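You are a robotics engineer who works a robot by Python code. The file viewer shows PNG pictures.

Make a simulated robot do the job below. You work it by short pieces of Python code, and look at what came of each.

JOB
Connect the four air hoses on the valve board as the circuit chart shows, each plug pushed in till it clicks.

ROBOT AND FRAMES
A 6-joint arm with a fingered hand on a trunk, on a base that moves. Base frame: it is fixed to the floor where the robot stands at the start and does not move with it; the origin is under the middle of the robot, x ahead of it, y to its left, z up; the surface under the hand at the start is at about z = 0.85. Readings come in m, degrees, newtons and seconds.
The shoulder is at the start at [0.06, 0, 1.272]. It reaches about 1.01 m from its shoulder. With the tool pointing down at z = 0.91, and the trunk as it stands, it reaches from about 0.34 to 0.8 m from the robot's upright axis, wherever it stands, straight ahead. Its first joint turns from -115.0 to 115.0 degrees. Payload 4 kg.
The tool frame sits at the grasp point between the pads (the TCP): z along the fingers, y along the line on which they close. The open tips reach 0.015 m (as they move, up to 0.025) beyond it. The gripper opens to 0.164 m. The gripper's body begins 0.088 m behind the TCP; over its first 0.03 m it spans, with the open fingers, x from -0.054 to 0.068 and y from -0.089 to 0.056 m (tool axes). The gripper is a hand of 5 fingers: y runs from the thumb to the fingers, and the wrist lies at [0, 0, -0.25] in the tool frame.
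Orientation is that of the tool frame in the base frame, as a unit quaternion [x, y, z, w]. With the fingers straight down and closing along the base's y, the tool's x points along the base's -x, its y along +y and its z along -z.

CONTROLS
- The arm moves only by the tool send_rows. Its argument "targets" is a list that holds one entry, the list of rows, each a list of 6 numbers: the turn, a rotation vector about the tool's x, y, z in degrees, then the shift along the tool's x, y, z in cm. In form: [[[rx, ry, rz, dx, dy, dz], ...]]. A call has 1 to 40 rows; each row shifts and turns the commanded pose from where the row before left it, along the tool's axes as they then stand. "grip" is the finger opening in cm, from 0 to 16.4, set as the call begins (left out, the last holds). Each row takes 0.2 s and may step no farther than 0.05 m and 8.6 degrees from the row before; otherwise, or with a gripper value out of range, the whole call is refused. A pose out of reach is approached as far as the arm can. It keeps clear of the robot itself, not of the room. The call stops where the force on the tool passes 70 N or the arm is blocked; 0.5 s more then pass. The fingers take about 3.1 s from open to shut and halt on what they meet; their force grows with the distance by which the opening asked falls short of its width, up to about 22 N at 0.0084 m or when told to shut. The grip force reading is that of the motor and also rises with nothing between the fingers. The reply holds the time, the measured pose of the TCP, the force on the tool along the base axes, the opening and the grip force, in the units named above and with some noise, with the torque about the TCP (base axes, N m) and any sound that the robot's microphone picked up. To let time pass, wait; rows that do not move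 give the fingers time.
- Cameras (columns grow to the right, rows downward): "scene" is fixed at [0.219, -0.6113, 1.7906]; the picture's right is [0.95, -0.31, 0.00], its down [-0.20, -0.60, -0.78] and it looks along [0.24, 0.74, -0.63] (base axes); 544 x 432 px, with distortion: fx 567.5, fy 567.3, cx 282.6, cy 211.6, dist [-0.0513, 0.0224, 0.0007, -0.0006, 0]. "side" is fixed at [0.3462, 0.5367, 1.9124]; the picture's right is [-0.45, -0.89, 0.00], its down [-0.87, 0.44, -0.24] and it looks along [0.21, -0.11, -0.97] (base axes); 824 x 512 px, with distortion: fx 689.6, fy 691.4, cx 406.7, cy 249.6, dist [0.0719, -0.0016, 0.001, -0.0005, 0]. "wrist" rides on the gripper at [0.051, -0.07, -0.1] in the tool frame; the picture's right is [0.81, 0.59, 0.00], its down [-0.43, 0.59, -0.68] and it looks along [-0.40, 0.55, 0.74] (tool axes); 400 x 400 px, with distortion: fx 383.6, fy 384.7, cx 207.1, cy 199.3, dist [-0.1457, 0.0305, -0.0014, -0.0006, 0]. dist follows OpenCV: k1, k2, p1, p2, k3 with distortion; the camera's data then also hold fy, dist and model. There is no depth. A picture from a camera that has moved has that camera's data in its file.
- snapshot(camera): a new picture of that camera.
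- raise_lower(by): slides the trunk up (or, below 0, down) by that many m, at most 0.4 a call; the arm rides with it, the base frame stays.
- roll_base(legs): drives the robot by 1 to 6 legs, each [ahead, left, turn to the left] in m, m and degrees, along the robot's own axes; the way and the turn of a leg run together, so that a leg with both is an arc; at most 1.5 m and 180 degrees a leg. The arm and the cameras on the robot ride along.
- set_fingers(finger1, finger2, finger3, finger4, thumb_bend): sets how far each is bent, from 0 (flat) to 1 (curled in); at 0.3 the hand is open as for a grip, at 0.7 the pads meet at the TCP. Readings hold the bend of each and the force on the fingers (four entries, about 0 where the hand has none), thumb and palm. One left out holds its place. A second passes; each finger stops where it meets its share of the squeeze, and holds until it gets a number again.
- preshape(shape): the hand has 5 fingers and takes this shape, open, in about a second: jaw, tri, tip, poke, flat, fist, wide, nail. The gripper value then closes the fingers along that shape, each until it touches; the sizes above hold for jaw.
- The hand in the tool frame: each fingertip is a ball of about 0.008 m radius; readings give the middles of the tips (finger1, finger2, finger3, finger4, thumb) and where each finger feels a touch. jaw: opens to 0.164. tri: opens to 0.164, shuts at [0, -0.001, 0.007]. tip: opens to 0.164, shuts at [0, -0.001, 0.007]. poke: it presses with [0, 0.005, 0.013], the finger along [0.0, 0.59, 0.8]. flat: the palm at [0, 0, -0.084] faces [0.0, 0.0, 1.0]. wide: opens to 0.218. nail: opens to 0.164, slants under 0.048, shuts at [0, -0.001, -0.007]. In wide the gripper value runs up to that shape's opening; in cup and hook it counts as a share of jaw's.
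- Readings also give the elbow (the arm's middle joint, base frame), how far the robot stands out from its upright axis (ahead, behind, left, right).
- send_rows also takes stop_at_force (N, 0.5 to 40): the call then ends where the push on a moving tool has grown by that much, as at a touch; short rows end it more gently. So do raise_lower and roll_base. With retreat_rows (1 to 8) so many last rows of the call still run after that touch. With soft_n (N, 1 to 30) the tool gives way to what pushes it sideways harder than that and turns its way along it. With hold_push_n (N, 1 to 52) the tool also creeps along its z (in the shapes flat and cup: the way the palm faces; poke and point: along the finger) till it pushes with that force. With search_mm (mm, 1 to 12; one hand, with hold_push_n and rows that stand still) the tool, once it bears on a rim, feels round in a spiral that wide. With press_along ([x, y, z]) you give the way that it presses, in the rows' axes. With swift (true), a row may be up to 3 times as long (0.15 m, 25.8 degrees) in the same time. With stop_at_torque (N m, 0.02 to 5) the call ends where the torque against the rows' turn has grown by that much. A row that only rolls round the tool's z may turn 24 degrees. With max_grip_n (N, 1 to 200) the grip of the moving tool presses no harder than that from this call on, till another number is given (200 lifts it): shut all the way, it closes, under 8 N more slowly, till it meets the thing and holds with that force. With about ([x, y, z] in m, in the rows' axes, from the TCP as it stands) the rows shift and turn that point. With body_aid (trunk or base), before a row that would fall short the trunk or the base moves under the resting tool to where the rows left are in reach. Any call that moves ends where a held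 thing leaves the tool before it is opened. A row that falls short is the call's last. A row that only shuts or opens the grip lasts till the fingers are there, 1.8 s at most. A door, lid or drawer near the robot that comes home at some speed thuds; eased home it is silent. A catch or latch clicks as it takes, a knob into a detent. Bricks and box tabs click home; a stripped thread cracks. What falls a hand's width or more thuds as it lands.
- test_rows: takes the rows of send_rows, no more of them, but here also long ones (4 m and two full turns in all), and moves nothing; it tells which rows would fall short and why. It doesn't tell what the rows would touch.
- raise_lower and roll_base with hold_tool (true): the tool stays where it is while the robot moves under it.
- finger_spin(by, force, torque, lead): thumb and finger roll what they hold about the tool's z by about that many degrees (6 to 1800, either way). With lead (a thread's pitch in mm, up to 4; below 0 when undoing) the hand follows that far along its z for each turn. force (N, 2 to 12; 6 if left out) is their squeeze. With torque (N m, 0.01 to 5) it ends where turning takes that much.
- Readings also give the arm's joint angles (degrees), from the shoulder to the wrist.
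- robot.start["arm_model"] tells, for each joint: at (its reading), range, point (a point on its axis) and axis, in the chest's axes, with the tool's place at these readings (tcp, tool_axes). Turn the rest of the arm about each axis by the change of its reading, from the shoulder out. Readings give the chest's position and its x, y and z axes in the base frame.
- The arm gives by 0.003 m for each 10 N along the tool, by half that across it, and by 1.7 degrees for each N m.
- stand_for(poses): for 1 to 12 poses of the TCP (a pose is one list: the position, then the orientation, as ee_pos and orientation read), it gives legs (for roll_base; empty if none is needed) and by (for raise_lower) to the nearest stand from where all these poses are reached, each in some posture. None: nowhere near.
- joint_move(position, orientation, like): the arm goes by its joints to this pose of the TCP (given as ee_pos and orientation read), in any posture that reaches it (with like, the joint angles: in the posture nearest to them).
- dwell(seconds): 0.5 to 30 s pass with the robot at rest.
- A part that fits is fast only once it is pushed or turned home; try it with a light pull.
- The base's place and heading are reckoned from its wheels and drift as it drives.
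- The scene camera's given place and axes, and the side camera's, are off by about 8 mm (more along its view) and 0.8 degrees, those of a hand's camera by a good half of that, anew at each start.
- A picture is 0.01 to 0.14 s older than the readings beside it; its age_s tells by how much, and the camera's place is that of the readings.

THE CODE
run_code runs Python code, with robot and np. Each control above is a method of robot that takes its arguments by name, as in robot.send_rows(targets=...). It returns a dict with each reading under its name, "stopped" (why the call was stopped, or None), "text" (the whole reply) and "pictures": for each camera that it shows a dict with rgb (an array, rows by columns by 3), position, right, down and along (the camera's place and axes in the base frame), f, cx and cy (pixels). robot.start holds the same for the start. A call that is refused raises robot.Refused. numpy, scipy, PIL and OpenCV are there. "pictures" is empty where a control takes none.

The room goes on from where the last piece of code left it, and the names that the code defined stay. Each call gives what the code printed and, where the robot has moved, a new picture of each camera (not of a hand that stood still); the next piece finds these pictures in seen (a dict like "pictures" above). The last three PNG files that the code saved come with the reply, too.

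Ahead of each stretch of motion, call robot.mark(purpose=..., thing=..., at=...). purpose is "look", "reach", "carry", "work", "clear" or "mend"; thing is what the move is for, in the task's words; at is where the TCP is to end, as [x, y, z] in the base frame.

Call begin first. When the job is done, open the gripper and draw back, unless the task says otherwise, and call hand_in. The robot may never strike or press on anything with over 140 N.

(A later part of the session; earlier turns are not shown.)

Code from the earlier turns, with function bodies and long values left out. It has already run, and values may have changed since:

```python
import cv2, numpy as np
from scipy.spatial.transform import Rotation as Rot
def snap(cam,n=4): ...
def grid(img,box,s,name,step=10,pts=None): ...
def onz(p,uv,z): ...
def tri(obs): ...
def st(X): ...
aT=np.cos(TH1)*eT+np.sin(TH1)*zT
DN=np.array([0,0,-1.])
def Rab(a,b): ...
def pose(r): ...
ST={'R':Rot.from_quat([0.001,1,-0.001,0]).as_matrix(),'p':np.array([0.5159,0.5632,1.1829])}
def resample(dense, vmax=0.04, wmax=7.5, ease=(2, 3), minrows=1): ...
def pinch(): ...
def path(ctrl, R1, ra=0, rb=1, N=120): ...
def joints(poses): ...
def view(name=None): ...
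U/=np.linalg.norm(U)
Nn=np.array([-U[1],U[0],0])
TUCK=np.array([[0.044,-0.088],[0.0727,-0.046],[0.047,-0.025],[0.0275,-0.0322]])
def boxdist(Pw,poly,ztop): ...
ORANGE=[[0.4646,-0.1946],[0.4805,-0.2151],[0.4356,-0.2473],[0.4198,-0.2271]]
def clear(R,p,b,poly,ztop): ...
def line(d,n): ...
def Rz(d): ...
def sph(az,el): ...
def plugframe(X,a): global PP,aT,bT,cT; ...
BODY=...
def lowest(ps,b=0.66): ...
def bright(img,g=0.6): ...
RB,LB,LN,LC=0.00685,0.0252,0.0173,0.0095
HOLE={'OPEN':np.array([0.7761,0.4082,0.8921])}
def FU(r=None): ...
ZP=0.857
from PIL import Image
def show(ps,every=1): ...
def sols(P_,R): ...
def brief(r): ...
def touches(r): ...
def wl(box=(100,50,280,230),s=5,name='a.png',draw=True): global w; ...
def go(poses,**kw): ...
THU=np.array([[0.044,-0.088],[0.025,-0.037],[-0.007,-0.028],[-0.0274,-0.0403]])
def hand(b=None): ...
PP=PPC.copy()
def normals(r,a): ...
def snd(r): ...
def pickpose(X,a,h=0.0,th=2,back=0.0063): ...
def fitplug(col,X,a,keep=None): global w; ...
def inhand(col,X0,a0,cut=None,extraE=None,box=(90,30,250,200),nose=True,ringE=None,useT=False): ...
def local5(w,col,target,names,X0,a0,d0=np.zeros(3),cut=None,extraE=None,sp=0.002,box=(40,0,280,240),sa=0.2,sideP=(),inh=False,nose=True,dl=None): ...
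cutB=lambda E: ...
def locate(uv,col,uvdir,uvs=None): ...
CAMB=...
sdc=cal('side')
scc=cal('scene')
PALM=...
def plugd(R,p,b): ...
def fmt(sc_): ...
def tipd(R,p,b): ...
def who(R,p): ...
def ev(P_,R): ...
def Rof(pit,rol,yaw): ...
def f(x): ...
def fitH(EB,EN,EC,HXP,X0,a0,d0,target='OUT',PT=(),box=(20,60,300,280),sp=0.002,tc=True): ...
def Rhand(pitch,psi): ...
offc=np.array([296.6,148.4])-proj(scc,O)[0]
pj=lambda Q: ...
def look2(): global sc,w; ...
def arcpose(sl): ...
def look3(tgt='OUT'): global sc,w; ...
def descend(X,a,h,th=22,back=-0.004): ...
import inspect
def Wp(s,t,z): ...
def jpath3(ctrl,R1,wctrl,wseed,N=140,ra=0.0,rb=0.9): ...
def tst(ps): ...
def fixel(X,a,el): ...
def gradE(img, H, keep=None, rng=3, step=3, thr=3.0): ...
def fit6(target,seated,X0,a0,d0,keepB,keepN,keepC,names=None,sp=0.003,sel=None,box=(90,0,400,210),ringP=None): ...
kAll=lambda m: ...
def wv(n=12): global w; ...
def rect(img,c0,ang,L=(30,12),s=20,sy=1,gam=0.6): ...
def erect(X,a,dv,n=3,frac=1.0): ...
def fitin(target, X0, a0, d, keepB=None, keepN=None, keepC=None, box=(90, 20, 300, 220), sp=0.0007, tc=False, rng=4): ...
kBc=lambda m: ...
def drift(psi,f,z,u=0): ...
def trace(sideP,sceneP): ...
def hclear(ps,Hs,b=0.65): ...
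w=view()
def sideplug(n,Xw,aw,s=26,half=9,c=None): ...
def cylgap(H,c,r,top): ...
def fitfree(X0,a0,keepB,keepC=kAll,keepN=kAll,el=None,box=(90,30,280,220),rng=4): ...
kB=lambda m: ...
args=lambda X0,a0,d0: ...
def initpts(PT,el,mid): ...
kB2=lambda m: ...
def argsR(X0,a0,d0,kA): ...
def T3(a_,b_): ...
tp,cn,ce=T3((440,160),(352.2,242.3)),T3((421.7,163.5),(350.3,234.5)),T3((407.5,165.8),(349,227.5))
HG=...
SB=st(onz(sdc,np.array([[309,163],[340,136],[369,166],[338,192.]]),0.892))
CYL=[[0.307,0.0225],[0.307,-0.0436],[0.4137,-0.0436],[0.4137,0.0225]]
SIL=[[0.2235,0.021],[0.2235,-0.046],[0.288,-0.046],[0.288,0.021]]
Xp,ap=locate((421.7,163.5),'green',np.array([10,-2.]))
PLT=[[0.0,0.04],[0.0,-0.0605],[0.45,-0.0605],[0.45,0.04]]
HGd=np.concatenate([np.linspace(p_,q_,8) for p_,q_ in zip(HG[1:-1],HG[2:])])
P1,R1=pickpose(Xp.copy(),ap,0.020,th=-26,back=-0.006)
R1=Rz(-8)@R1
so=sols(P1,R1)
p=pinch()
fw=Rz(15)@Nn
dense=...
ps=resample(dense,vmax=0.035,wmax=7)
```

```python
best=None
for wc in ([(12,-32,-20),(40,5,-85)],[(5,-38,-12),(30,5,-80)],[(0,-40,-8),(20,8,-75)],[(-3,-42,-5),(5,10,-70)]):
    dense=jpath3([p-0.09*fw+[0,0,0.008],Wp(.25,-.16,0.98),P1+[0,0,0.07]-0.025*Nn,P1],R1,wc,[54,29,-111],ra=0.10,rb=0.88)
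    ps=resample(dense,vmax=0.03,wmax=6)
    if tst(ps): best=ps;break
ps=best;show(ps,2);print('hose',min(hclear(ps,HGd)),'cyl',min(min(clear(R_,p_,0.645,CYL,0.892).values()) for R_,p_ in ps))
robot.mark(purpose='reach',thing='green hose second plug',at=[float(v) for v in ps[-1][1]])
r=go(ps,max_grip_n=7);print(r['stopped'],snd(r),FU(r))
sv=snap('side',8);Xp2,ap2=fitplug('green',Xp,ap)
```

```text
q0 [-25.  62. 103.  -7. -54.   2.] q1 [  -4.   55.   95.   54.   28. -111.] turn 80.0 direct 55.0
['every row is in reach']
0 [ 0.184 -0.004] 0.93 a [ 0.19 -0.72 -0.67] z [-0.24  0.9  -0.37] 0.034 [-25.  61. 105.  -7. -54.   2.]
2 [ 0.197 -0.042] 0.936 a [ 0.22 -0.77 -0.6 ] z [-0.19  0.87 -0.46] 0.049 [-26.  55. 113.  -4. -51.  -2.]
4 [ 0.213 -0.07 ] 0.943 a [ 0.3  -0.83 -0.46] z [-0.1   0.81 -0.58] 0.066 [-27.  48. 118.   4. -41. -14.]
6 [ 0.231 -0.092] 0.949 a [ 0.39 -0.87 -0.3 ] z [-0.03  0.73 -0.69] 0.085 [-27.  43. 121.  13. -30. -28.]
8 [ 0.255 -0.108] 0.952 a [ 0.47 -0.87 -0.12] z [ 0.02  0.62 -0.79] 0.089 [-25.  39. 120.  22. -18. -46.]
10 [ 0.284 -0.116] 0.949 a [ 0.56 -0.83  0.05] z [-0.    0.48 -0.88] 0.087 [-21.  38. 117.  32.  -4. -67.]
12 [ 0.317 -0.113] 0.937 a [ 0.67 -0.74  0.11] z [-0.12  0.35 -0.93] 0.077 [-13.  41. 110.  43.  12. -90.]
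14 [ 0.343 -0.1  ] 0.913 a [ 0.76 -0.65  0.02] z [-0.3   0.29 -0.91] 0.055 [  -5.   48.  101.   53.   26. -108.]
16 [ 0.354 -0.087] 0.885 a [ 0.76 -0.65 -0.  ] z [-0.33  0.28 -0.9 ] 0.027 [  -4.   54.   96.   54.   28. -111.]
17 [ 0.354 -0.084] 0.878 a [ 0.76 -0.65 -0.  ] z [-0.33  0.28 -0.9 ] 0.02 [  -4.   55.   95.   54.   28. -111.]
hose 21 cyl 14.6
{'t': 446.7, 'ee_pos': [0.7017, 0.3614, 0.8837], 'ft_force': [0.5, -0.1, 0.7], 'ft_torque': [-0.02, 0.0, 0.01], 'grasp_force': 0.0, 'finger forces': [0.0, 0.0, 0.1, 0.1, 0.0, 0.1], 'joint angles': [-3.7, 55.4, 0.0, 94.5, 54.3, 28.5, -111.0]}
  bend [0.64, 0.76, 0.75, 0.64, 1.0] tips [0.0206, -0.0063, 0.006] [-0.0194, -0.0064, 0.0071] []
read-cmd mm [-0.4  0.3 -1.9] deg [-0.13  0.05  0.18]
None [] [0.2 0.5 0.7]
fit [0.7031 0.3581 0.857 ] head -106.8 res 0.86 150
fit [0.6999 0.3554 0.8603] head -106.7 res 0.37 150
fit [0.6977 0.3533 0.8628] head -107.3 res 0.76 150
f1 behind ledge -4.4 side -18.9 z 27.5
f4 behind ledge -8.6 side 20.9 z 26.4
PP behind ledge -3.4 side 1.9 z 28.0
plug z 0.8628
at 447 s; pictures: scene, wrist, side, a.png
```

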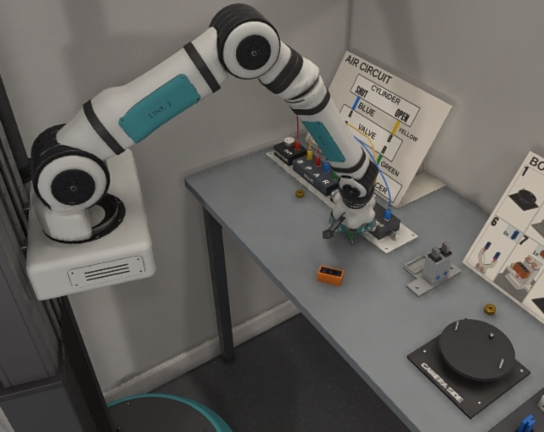

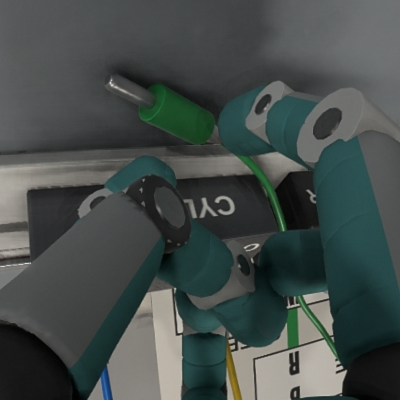

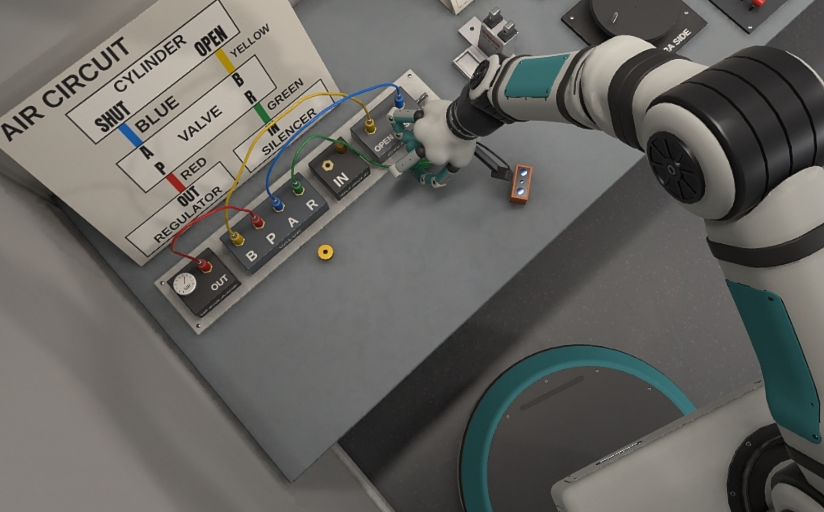

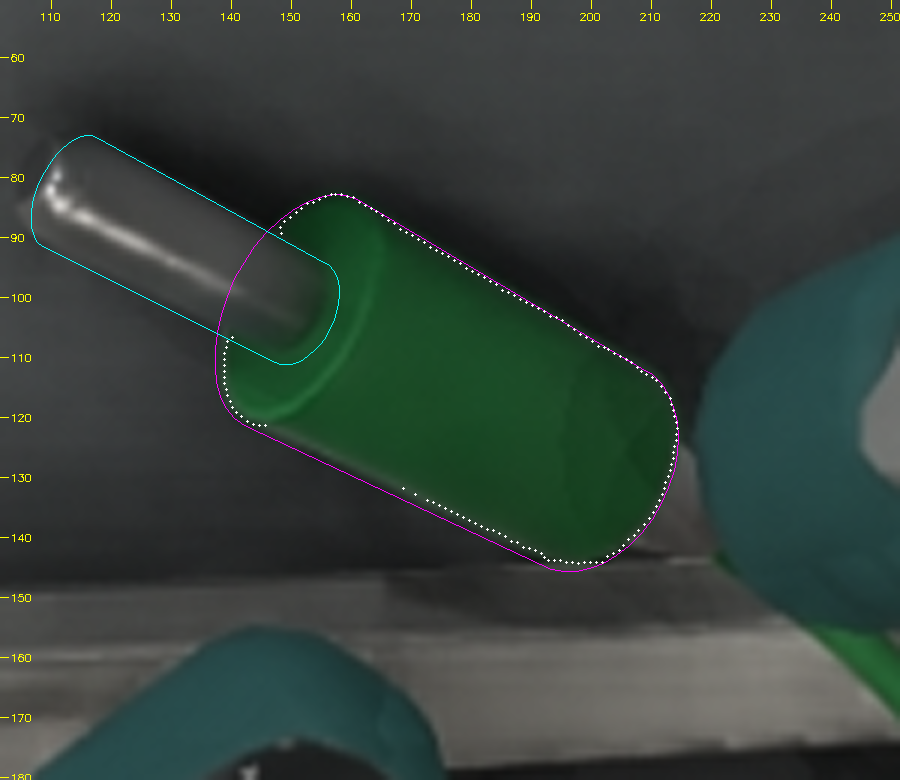

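```python
Xp=np.array([0.6999,0.3554,0.857]);ap=ap2.copy()
P1,R1=pickpose(Xp.copy(),ap,0.0053,th=-26,back=-0.006);R1=Rz(-6)@R1
ps=resample(path([np.r_[P1[:2],0.5*(pinch()[2]+P1[2])+0.003],P1],R1,ra=0,rb=0.6),vmax=0.006,wmax=4,ease=(1,2))
print('cyl',clear(ps[-1][0],ps[-1][1],0.645,CYL,0.892))
r=go(ps,stop_at_force=3);print(r['stopped'],FU(r))
if not r['stopped']:
    LAST=robot.set_fingers(finger1=0.72,finger4=0.72);brief(LAST);print(FU(LAST))
    a0=ST['R'].T@ap;normals(LAST,a0)
wl(box=(80,40,280,220),draw=False)
```

```text
cyl {'f1': 47.4, 'f2': 42.7, 'f3': 10.7, 'f4': 13.8, 'th': 36.1}
{'t': 448.1, 'ee_pos': [0.7024, 0.362, 0.8691], 'ft_force': [0.5, 0.2, 0.9], 'ft_torque': [0.02, -0.01, 0.01], 'grasp_force': 0.2, 'finger forces': [0.1, 0.0, 0.0, 0.0, 0.1, 0.0], 'joint angles': [-3.7, 57.4, 0.0, 93.3, 55.2, 28.2, -112.4]}
  bend [0.64, 0.76, 0.75, 0.64, 1.0] tips [0.0206, -0.0063, 0.006] [-0.0194, -0.0064, 0.0071] []
read-cmd mm [ 0.7  0.6 -1.8] deg [-0.27  0.08  0.13]
None [-0.1  0.5  0.9]
{'t': 449.4, 'ee_pos': [0.7025, 0.362, 0.8693], 'ft_force': [0.4, -1.2, 0.0], 'mean force': [0.04, -0.1, -0.12], 'ft_torque': [0.01, 0.01, 0.02], 'grasp_force': 0.6, 'finger forces': [0.5, 0.0, 0.0, 0.5, 0.0, 0.0], 'joint angles': [-3.7, 57.3, 0.0, 93.3, 55.2, 28.2, -112.4]}
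  bend [0.66, 0.76, 0.75, 0.66, 1.0] tips [0.0135, -0.0035, 0.0074] [-0.0133, -0.0041, 0.0077] [('touch', [[0.0067, -0.004, 0.0092], None, None, [-0.0069, -0.0064, 0.0075], None])]
[ 0.1  0.  -0.1]
  f1 force 0.5 touch-tip (a,b,c) mm [0.4 2.2 6.7]
  f4 force 0.5 touch-tip (a,b,c) mm [ 1.5  0.5 -6.6]
at 449 s; pictures: scene, wrist, side, a.png
```

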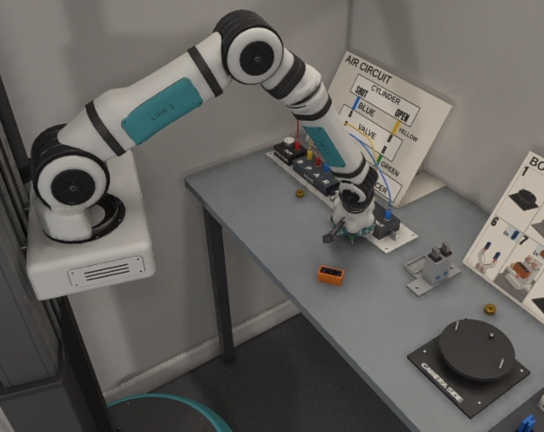

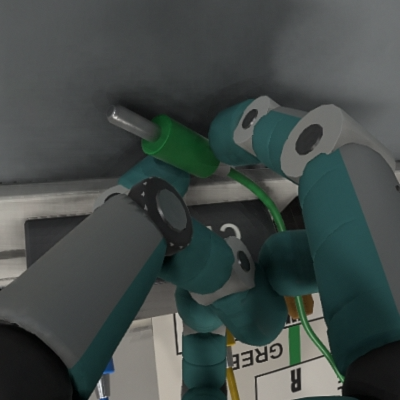

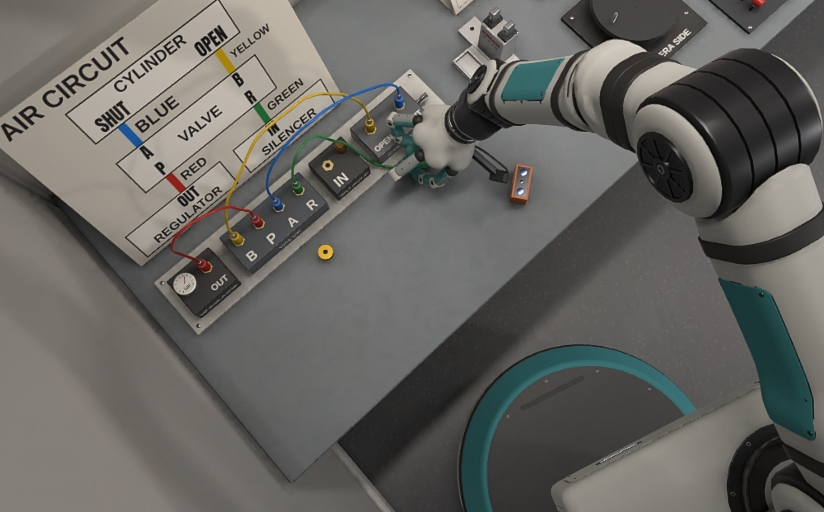

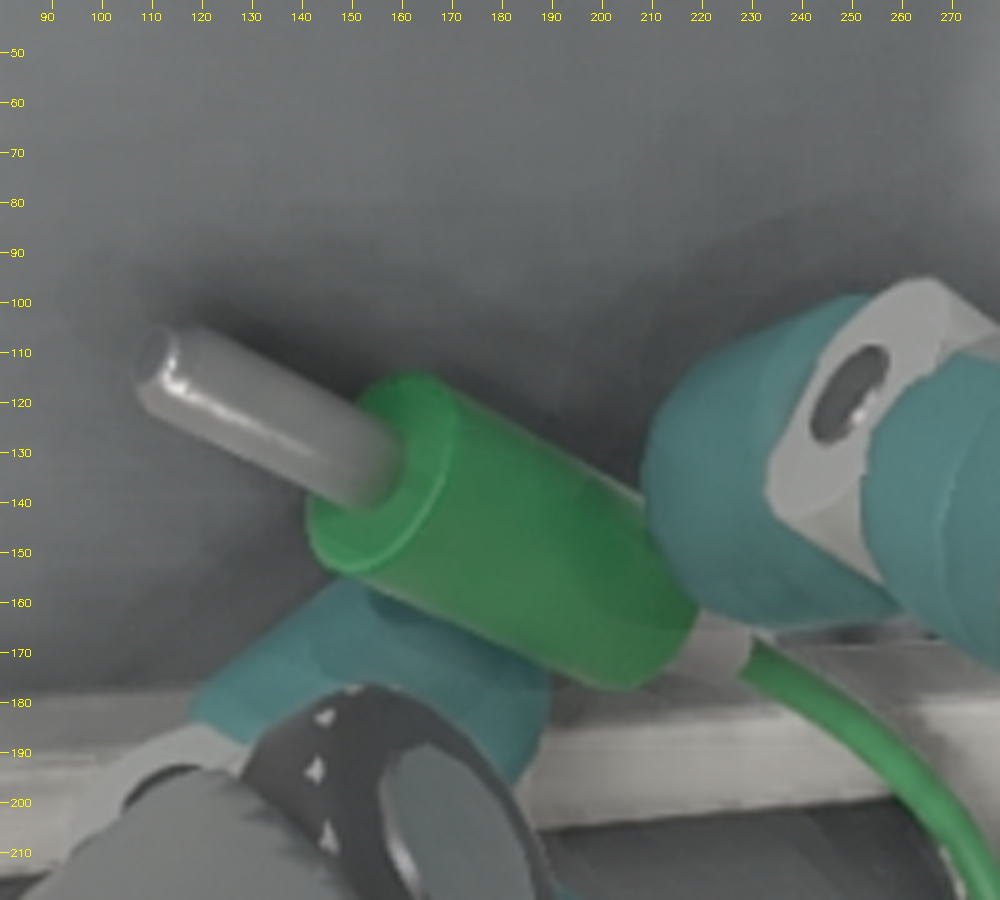

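```python
TM=np.array([0,-0.0038,0.0075]);T0=ST['p']+ST['R']@TM;print(st(T0),T0[2])
def poseT(P_,yaw,th):
    plugframe(TM,sph(np.radians(-90),np.radians(th)));R_=Rab(Rz(yaw)@ap,DN);return R_,P_-R_@TM
T1=Wp(0.328,-0.149,T0[2]+0.0003);dense=[]
for u in np.linspace(0,1,120):
    k=1-(1-u)**2.2;P_=T0+(T1-T0)*k+[0,0,0.001*np.sin(np.pi*u)];th=-26+54*(0.25*u+0.75*u**2.2);dense.append(poseT(P_,-6-22*k,th))
d0=Rot.from_matrix(ST['R']@dense[0][0].T).magnitude();print('start mismatch',np.degrees(d0))
ps=resample(dense,vmax=0.012,wmax=6,ease=(2,2))
for R_,p_ in ps: print(st(p_+R_@TM)[0],'cyl',min(clear(R_,p_,0.67,CYL,0.892).values()),'sil',min(clear(R_,p_,0.67,SIL,0.892).values()),'cam',round(float((p_+CAMB@R_.T)[:,2].min()),3))
print(joints(ps).round()[[0,-1]]);tst(ps)
```

```text
[[ 0.3542 -0.0847]] 0.8624999060594191
start mismatch 2.890804886337202e-15
[ 0.3527 -0.0882] cyl 11.8 sil 50.5 cam 0.925
[ 0.3499 -0.0952] cyl 15.2 sil 53.0 cam 0.927
[ 0.3456 -0.1058] cyl 22.0 sil 57.3 cam 0.931
[ 0.3412 -0.1164] cyl 28.9 sil 58.9 cam 0.937
[ 0.3371 -0.1267] cyl 33.6 sil 59.1 cam 0.945
[ 0.334  -0.1344] cyl 34.4 sil 57.8 cam 0.954
[ 0.3318 -0.1397] cyl 31.9 sil 54.6 cam 0.962
[ 0.3303 -0.1434] cyl 27.1 sil 50.2 cam 0.97
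[ 0.3293 -0.1459] cyl 21.4 sil 45.1 cam 0.976
[ 0.3286 -0.1475] cyl 15.6 sil 40.4 cam 0.981
[ 0.3282 -0.1484] cyl 10.7 sil 36.9 cam 0.985
[ 0.328  -0.1489] cyl 8.1 sil 33.9 cam 0.987
[ 0.328 -0.149] cyl 6.9 sil 31.3 cam 0.988
[ 0.328 -0.149] cyl 6.3 sil 29.9 cam 0.988
[[  -4.   57.   95.   57.   27. -112.]
 [ -21.   70.   66.  -12.   70.  -17.]]
['every row is in reach']
at 449 s; pictures: scene, wrist, side
```

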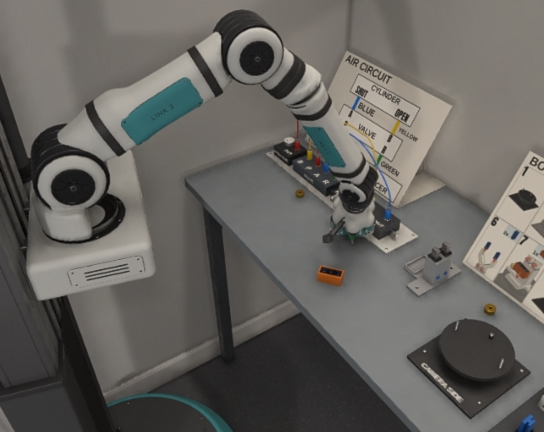

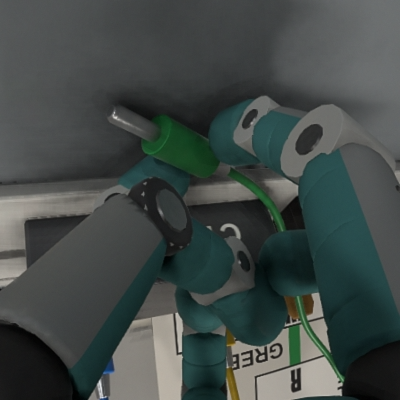

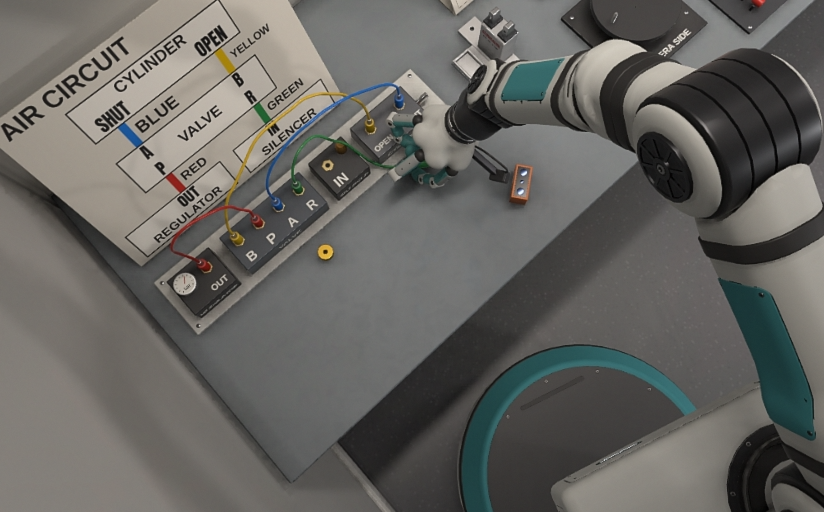

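```python
dense=[]
for u in np.linspace(0,1,120):
    k=1-(1-u)**2.0;P_=T0+(T1-T0)*k+[0,0,0.001*np.sin(np.pi*u)];th=-26+50*(0.3*u+0.7*u**2.0);dense.append(poseT(P_,-6-22*k,th))
ps=resample(dense,vmax=0.011,wmax=5.5,ease=(2,2));print(min(min(clear(R_,p_,0.67,CYL,0.892).values()) for R_,p_ in ps))
LAST=robot.set_fingers(finger1=0.72);brief(LAST)
if tst(ps):
    robot.mark(purpose='carry',thing='green hose second plug, clear of the cylinder block',at=[float(v) for v in ps[-1][1]])
    r=go(ps+[ps[-1]]);print(r['stopped'],snd(r),FU(r));normals(r,sph(np.radians(-90),np.radians(22)))
wv(12);Image.fromarray(grid(bright(w['rgb']),(90,30,290,230),5,None,10)).save('a.png')
```

```text
7.6
{'t': 450.4, 'ee_pos': [0.7026, 0.362, 0.8694], 'ft_force': [1.8, 0.4, 0.7], 'mean force': [0.23, -0.07, 0.45], 'ft_torque': [0.03, 0.01, 0.01], 'grasp_force': 1.4, 'finger forces': [1.5, 0.0, 0.1, 1.3, 0.0, 0.0], 'joint angles': [-3.7, 57.3, 0.0, 93.3, 55.2, 28.2, -112.4]}
  bend [0.66, 0.76, 0.75, 0.67, 0.99] tips [0.0141, -0.004, 0.008] [-0.0129, -0.0034, 0.0084] [('touch', [[0.0094, -0.0048, 0.011], None, None, [-0.0057, -0.005, 0.009], None])]
['every row is in reach']
{'t': 453.8, 'ee_pos': [0.6364, 0.373, 0.8673], 'ft_force': [-0.2, -0.1, 0.7], 'ft_torque': [0.03, -0.01, 0.0], 'grasp_force': 0.8, 'finger forces': [0.7, 0.0, 0.0, 0.9, 0.0, 0.0], 'joint angles': [-20.0, 67.0, 0.0, 71.4, -10.9, 64.1, -17.9]}
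  bend [0.66, 0.76, 0.75, 0.67, 1.0] tips [0.0141, -0.004, 0.008] [-0.0128, -0.0051, 0.0077] [('touch', [[0.0072, -0.0029, 0.0107], None, None, [-0.0059, -0.0033, 0.0094], None])]
read-cmd mm [-0.8  0.2 -0.8] deg [-0.3   0.23 -0.03]
None [] [ 0.  -0.2  0.7]
  f1 force 0.7 touch-tip (a,b,c) mm [-0.   2.9  6.9]
  f4 force 0.9 touch-tip (a,b,c) mm [-1.   2.3 -6.9]
at 454 s; pictures: scene, wrist, side, a.png
```

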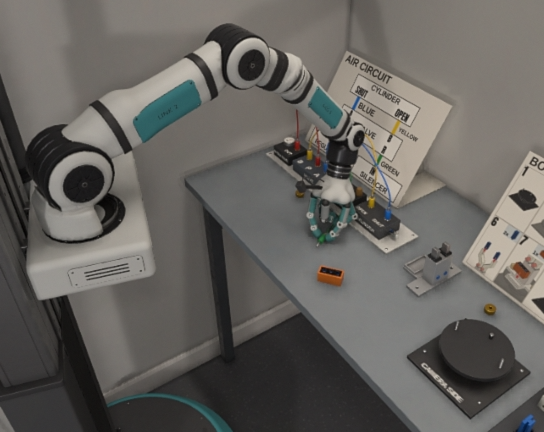

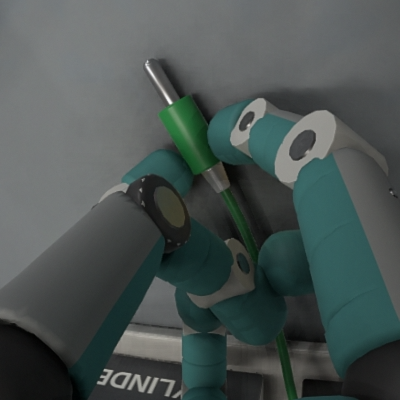

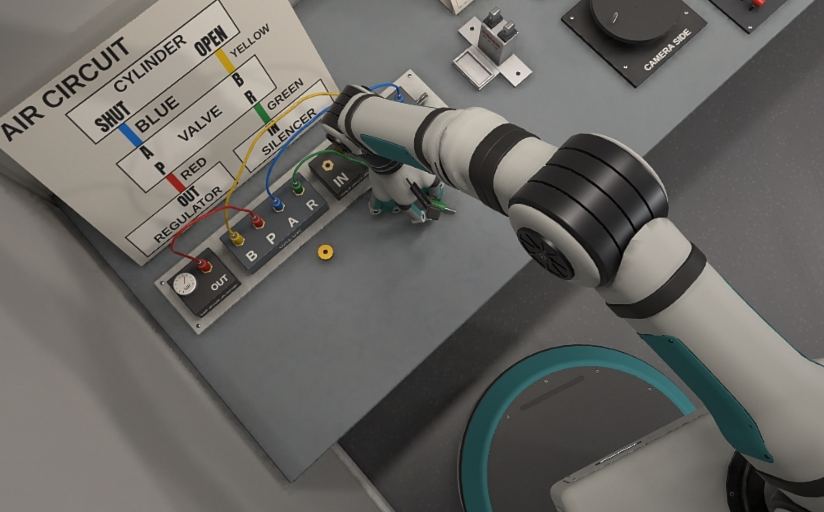

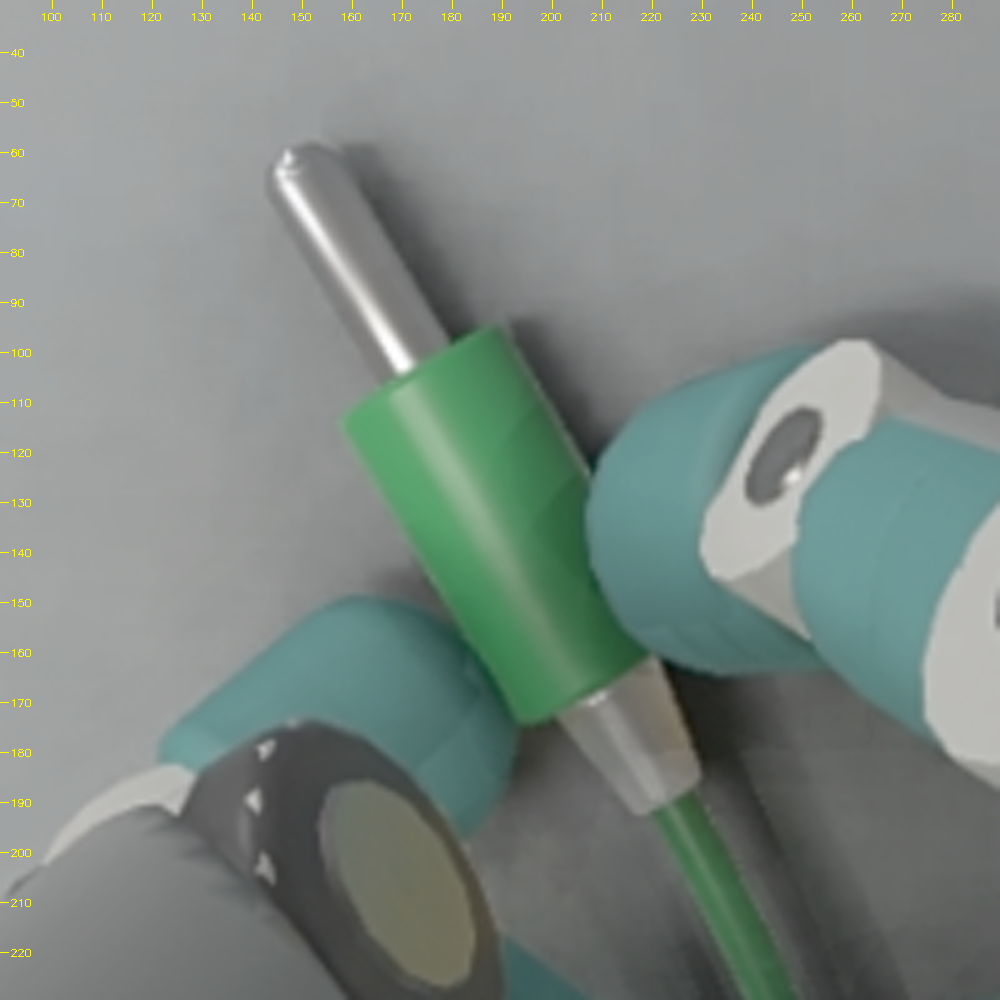

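```python
import inspect
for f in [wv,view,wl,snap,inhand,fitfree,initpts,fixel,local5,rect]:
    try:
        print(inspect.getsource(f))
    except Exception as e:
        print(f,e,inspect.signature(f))
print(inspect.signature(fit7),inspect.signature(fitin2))
brief(LAST)
```

```text
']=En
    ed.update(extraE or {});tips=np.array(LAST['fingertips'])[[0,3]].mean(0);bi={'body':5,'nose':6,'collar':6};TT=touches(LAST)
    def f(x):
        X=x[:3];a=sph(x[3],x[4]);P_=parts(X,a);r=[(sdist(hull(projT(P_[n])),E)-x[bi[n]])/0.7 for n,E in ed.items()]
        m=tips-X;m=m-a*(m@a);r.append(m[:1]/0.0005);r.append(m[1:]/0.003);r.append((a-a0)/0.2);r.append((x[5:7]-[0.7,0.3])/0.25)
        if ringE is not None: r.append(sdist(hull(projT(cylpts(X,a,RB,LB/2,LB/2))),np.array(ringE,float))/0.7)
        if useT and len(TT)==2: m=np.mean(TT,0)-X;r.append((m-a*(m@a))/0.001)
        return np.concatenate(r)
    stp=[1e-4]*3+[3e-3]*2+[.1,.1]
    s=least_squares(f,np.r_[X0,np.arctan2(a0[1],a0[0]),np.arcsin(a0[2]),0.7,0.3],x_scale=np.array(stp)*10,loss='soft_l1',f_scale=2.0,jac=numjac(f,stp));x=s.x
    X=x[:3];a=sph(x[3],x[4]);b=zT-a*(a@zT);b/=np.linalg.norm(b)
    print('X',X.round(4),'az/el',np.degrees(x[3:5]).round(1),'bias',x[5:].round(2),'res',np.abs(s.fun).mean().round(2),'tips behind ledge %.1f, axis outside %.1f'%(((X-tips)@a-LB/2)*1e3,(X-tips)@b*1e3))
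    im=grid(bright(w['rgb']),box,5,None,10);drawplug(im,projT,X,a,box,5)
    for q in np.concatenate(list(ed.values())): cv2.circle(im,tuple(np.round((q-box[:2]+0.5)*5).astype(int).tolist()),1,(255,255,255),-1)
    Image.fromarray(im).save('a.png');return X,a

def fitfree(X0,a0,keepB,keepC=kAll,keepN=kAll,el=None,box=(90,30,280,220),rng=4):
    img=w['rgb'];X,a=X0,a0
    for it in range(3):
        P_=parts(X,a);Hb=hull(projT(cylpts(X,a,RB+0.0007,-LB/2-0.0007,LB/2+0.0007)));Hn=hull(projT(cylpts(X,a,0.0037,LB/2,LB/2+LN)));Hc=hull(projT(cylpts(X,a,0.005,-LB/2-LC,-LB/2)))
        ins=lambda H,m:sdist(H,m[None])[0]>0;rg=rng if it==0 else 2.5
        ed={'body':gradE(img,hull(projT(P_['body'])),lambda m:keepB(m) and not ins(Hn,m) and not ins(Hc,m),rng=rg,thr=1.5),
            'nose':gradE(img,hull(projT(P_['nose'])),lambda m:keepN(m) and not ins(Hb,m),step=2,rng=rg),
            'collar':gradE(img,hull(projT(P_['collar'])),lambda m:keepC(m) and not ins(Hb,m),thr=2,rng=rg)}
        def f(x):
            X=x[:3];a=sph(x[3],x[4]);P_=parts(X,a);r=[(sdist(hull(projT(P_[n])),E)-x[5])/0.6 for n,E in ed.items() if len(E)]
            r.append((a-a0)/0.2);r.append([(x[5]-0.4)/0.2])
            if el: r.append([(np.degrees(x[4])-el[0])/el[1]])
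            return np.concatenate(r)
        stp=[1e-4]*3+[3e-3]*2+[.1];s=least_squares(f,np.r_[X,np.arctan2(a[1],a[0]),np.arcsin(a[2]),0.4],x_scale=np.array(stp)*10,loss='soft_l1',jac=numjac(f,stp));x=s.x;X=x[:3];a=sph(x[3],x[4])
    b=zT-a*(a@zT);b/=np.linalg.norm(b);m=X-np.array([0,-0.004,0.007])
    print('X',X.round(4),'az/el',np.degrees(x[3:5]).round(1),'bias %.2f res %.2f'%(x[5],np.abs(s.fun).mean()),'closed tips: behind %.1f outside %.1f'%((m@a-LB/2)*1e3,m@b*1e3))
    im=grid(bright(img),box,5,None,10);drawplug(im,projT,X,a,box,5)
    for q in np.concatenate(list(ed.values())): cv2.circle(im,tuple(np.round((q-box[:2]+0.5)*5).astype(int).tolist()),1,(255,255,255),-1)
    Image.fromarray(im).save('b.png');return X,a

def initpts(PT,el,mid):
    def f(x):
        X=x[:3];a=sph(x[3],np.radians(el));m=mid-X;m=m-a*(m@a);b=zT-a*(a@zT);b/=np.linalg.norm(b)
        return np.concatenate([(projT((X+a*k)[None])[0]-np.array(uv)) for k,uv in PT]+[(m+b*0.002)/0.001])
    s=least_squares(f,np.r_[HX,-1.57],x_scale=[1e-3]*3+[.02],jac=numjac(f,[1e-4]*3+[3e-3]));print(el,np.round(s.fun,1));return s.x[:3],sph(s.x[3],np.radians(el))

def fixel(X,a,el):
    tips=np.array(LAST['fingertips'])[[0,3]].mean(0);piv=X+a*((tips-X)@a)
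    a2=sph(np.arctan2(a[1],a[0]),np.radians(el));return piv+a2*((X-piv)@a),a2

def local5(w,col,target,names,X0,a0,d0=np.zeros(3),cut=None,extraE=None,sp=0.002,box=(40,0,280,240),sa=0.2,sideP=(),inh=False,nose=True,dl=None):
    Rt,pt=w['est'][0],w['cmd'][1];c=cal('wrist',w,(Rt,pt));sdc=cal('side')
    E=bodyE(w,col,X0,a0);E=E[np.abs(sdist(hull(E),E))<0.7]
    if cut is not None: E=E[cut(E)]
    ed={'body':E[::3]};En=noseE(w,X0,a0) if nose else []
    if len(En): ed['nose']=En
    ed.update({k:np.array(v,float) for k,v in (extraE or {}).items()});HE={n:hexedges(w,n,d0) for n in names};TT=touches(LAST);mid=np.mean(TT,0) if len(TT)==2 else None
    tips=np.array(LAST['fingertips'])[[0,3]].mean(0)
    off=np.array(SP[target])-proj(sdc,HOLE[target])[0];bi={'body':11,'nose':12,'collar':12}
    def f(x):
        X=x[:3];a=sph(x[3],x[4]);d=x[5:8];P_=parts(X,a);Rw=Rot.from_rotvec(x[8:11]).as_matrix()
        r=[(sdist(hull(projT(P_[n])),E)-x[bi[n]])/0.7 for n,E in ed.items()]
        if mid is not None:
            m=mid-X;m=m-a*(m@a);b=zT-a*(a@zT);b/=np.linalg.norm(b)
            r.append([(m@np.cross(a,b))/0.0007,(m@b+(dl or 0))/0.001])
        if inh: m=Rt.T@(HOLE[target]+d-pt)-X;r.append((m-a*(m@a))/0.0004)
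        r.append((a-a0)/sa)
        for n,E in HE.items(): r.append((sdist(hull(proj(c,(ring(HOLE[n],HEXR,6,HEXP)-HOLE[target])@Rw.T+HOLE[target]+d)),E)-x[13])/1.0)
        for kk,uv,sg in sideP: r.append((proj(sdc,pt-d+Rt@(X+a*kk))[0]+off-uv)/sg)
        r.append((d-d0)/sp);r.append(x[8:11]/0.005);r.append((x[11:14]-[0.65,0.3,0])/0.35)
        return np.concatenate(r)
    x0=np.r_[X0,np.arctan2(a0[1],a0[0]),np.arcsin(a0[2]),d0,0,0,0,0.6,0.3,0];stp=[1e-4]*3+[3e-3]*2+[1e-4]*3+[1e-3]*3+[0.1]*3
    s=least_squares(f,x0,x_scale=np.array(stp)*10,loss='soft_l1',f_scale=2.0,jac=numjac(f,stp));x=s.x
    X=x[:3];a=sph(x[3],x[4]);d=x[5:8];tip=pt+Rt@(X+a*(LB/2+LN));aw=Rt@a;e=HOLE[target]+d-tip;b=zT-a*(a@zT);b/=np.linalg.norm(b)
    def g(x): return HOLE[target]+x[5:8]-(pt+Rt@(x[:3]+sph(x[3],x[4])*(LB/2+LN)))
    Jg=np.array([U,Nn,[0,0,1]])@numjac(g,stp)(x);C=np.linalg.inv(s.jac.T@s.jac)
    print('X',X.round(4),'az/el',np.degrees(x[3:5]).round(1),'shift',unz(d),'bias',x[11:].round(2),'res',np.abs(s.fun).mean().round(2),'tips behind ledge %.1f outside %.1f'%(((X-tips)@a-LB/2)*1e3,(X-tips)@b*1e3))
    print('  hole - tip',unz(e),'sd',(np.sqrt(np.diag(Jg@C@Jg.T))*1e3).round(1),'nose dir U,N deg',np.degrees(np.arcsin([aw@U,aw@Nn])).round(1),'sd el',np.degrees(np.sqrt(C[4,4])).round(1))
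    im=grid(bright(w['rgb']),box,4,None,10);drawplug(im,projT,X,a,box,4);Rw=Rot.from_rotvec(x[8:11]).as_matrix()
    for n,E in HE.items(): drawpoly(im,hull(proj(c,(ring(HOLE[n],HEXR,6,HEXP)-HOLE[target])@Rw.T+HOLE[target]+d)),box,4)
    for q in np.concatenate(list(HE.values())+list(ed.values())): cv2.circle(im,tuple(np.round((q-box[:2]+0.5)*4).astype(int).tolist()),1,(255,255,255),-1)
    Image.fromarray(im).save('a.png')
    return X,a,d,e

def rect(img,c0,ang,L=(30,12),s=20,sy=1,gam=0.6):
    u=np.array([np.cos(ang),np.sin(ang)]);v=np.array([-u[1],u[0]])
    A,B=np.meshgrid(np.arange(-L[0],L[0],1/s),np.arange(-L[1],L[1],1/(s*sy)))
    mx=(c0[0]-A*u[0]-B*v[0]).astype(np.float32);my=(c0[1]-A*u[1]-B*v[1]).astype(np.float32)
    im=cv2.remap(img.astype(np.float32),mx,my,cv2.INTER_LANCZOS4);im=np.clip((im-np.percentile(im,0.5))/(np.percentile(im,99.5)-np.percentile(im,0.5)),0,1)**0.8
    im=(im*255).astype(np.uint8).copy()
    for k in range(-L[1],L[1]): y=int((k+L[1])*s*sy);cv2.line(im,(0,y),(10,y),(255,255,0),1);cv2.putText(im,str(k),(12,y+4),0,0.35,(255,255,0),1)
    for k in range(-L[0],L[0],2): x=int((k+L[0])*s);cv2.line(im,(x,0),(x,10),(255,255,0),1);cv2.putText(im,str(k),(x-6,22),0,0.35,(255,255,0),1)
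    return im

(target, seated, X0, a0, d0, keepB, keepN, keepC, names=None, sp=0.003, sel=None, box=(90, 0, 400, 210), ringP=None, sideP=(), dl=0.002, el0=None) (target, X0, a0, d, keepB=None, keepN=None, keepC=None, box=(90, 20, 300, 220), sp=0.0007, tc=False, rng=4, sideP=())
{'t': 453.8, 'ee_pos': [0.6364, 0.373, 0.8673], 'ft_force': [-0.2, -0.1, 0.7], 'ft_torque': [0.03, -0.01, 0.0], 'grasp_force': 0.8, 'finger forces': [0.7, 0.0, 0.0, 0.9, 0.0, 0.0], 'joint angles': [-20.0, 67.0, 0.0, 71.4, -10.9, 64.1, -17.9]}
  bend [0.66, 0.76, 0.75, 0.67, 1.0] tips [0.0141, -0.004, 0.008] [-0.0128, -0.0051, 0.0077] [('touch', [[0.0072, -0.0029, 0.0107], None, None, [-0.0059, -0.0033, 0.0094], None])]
at 454 s; pictures: none, as the robot has not moved
```

```python
wv(16)
Image.fromarray(w['rgb']).resize((800,800)).save('c.png')
mid=np.mean(touches(LAST),0);print(mid)
PT=[(LB/2+LN,(148,60)),(LB/2,(173,104)),(-LB/2-LC,(223.5,188.5))]
for el in (20,24,28): X0,a0=initpts(PT,el,mid);print(X0.round(4),a0.round(3))
X0,a0=initpts(PT,25,mid)
X,a=inhand('green',X0,a0,cutB,nose=False,useT=True)
X2,a2=fitfree(X,a,kB,el=(25,2))
```

```text
(col, X0, a0, cut=None, extraE=None, box=(90, 30, 250, 200), nose=True, ringE=None, useT=False)
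[ 0.0006 -0.0031  0.01  ]
20 [-0.3  0.3  1.   0.7 -0.8 -1.1 -0.4  0.3  0.8]
[ 0.0014 -0.0099  0.0138] [ 0.057 -0.938  0.342]
24 [-0.   0.6  0.7  0.2 -0.8 -0.9 -0.4  0.3  0.8]
[ 0.0013 -0.0099  0.0143] [ 0.031 -0.913  0.407]
28 [ 0.4  1.2  0.5 -0.3 -0.8 -0.9 -0.5  0.6  1. ]
[ 0.0012 -0.01    0.0147] [ 0.006 -0.883  0.469]
25 [ 0.1  0.8  0.6  0.  -0.8 -0.9 -0.4  0.4  0.8]
X [ 0.0009 -0.0096  0.0143] az/el [-92.7  35.5] bias [0.63 0.3 ] res 0.38 tips behind ledge -4.7, axis outside 2.3
X [ 0.0016 -0.0102  0.0136] az/el [-89.6  27.5] bias 0.37 res 0.42 closed tips: behind -4.1 outside 3.0
at 454 s; pictures: c.png, a.png, b.png
```

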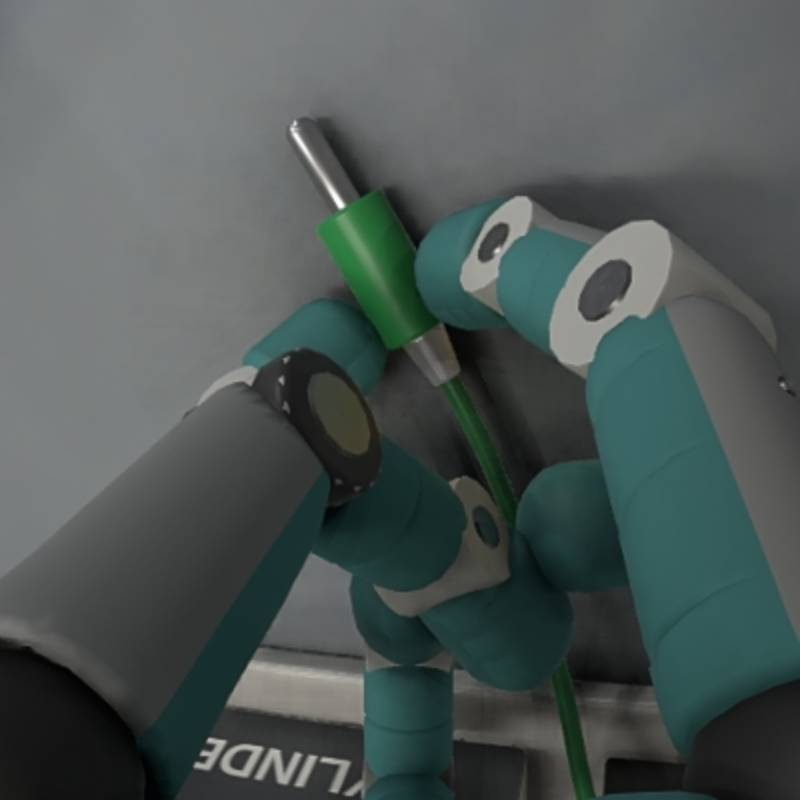

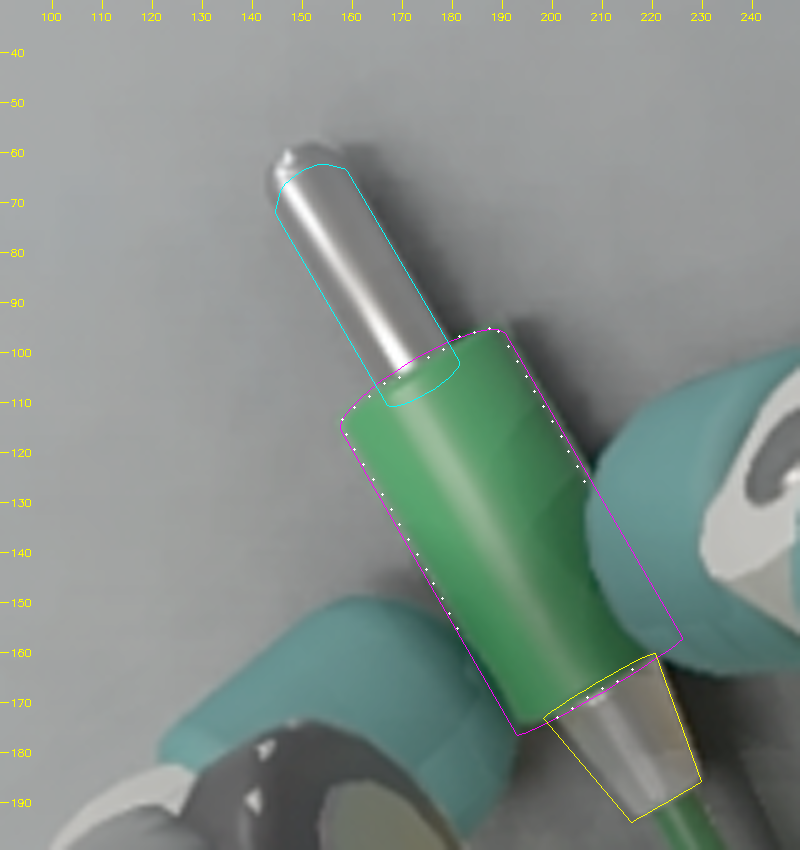

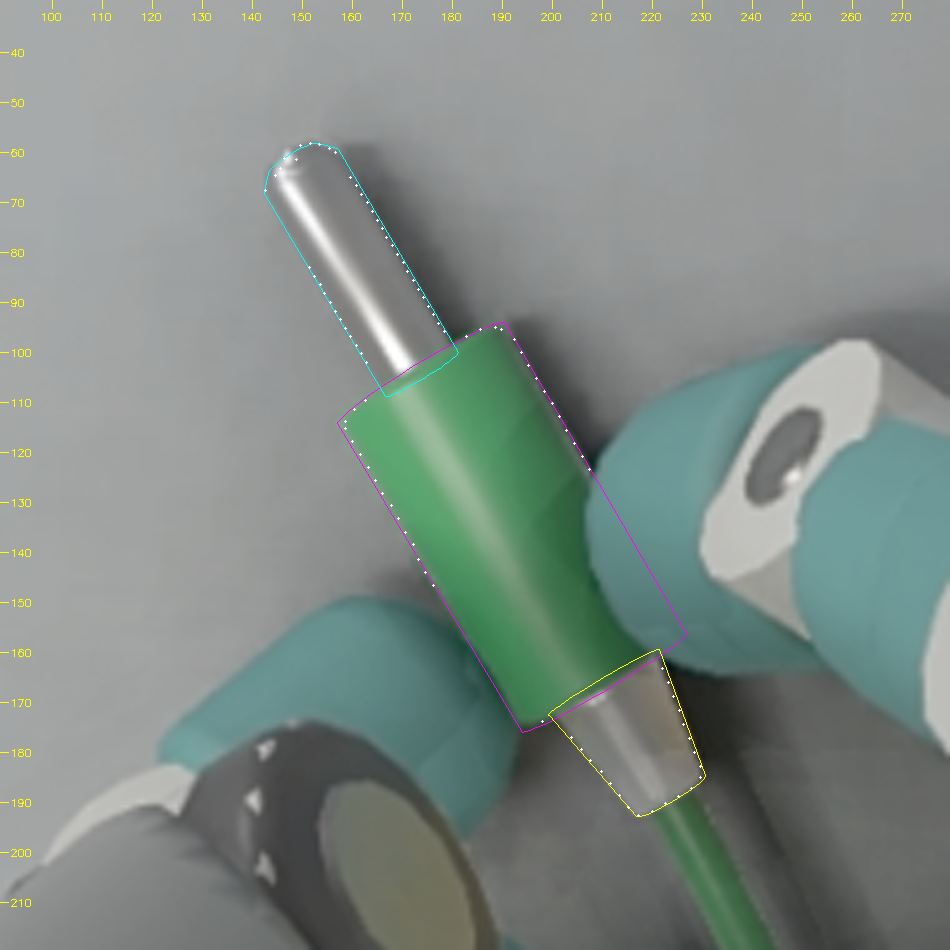

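```python
R_,p_=w['est']
for XX,aa in((X,a),(X2,a2)):
    Xw=p_+R_@XX;aw=R_@aa;print(st(Xw),Xw.round(4),[round(aw@U,2),round(aw@Nn,2),aw[2].round(2)])
T=np.array(LAST['fingertips'])[[0,3]];print((p_+T@R_.T).round(4))
print(RB,ST['p'],pose(LAST)[1],TM,PP,aT,ap)
normals(LAST,a2)
print(lowest([(ST['R'],ST['p'])]))
```

```text
[[ 0.3309 -0.1568]] [0.6259 0.3632 0.8587] [np.float64(0.5), np.float64(-0.84), np.float64(-0.2)]
[[ 0.3304 -0.1573]] [0.6253 0.3636 0.8596] [np.float64(0.47), np.float64(-0.88), np.float64(-0.06)]
[[0.6221 0.3781 0.8622]
 [0.6404 0.3583 0.8629]]
0.00685 [0.6372 0.3728 0.8681] [0.6364 0.373  0.8673] [ 0.     -0.0038  0.0075] [ 0.     -0.0038  0.0075] [ 0.     -0.9135  0.4067] [-0.2978 -0.9546  0.    ]
  f1 force 0.7 touch-tip (a,b,c) mm [0.2 2.9 6.9]
  f4 force 0.9 touch-tip (a,b,c) mm [-0.8  2.3 -6.9]
[0.007]
at 454 s; pictures: none, as the robot has not moved
```

```python
robot.mark(purpose='reach',thing='green hose plug for IN',at=(ST['p']+[0,0,-0.002]).round(4).tolist())
r=robot.set_fingers(finger1=0.652,finger4=0.655);LAST=r;brief(r)
aw=R_@a2;aw[2]=0;aw/=np.linalg.norm(aw)
r=go(line(aw*0.0008+np.array([0,0,-0.002]),2)+[(ST['R'],ST['p']+aw*0.0008+np.array([0,0,-0.002]))]*2,stop_at_force=2.5,max_grip_n=10.5);brief(r);print(FU(r))
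wv(12);X3,a3=fitfree(X2,a2,kB,el=(25,2))
```

```text
{'t': 455.1, 'ee_pos': [0.6364, 0.373, 0.8673], 'ft_force': [-0.4, -0.5, 0.0], 'mean force': [0.02, -0.2, -0.01], 'ft_torque': [0.04, 0.0, -0.03], 'grasp_force': 0.2, 'finger forces': [0.0, 0.0, 0.1, 0.2, 0.0, 0.1], 'joint angles': [-20.0, 67.0, 0.0, 71.4, -10.9, 64.1, -17.9]}
  bend [0.64, 0.76, 0.75, 0.64, 1.0] tips [0.0175, -0.0063, 0.0081] [-0.0174, -0.0053, 0.0075] []
{'t': 456.8, 'ee_pos': [0.636, 0.3729, 0.8645], 'ft_force': [-0.1, -0.2, 0.0], 'mean force': [0.07, 0.23, -0.12], 'ft_torque': [-0.01, -0.01, -0.03], 'grasp_force': 0.0, 'finger forces': [0.0, 0.1, 0.0, 0.0, 0.0, 0.0], 'joint angles': [-20.0, 67.2, 0.0, 71.5, -11.0, 63.8, -17.9]}
  bend [0.65, 0.76, 0.75, 0.65, 1.0] tips [0.018, -0.0065, 0.0062] [-0.0178, -0.0057, 0.0071] []
read-cmd mm [-0.7  0.6 -1.6] deg [-0.06  0.23 -0.17]
{'t': 456.8, 'ee_pos': [0.636, 0.3729, 0.8645], 'ft_force': [-0.1, -0.2, 0.0], 'mean force': [0.07, 0.23, -0.12], 'ft_torque': [-0.01, -0.01, -0.03], 'grasp_force': 0.0, 'finger forces': [0.0, 0.1, 0.0, 0.0, 0.0, 0.0], 'joint angles': [-20.0, 67.2, 0.0, 71.5, -11.0, 63.8, -17.9]}
  bend [0.65, 0.76, 0.75, 0.65, 1.0] tips [0.018, -0.0065, 0.0062] [-0.0178, -0.0057, 0.0071] []
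[-0.2  0.1 -0.1]
X [ 0.0038 -0.0112  0.0098] az/el [-90.4  32.6] bias 0.45 res 1.43 closed tips: behind -5.0 outside -1.5
at 457 s; pictures: scene, wrist, side, b.png
```

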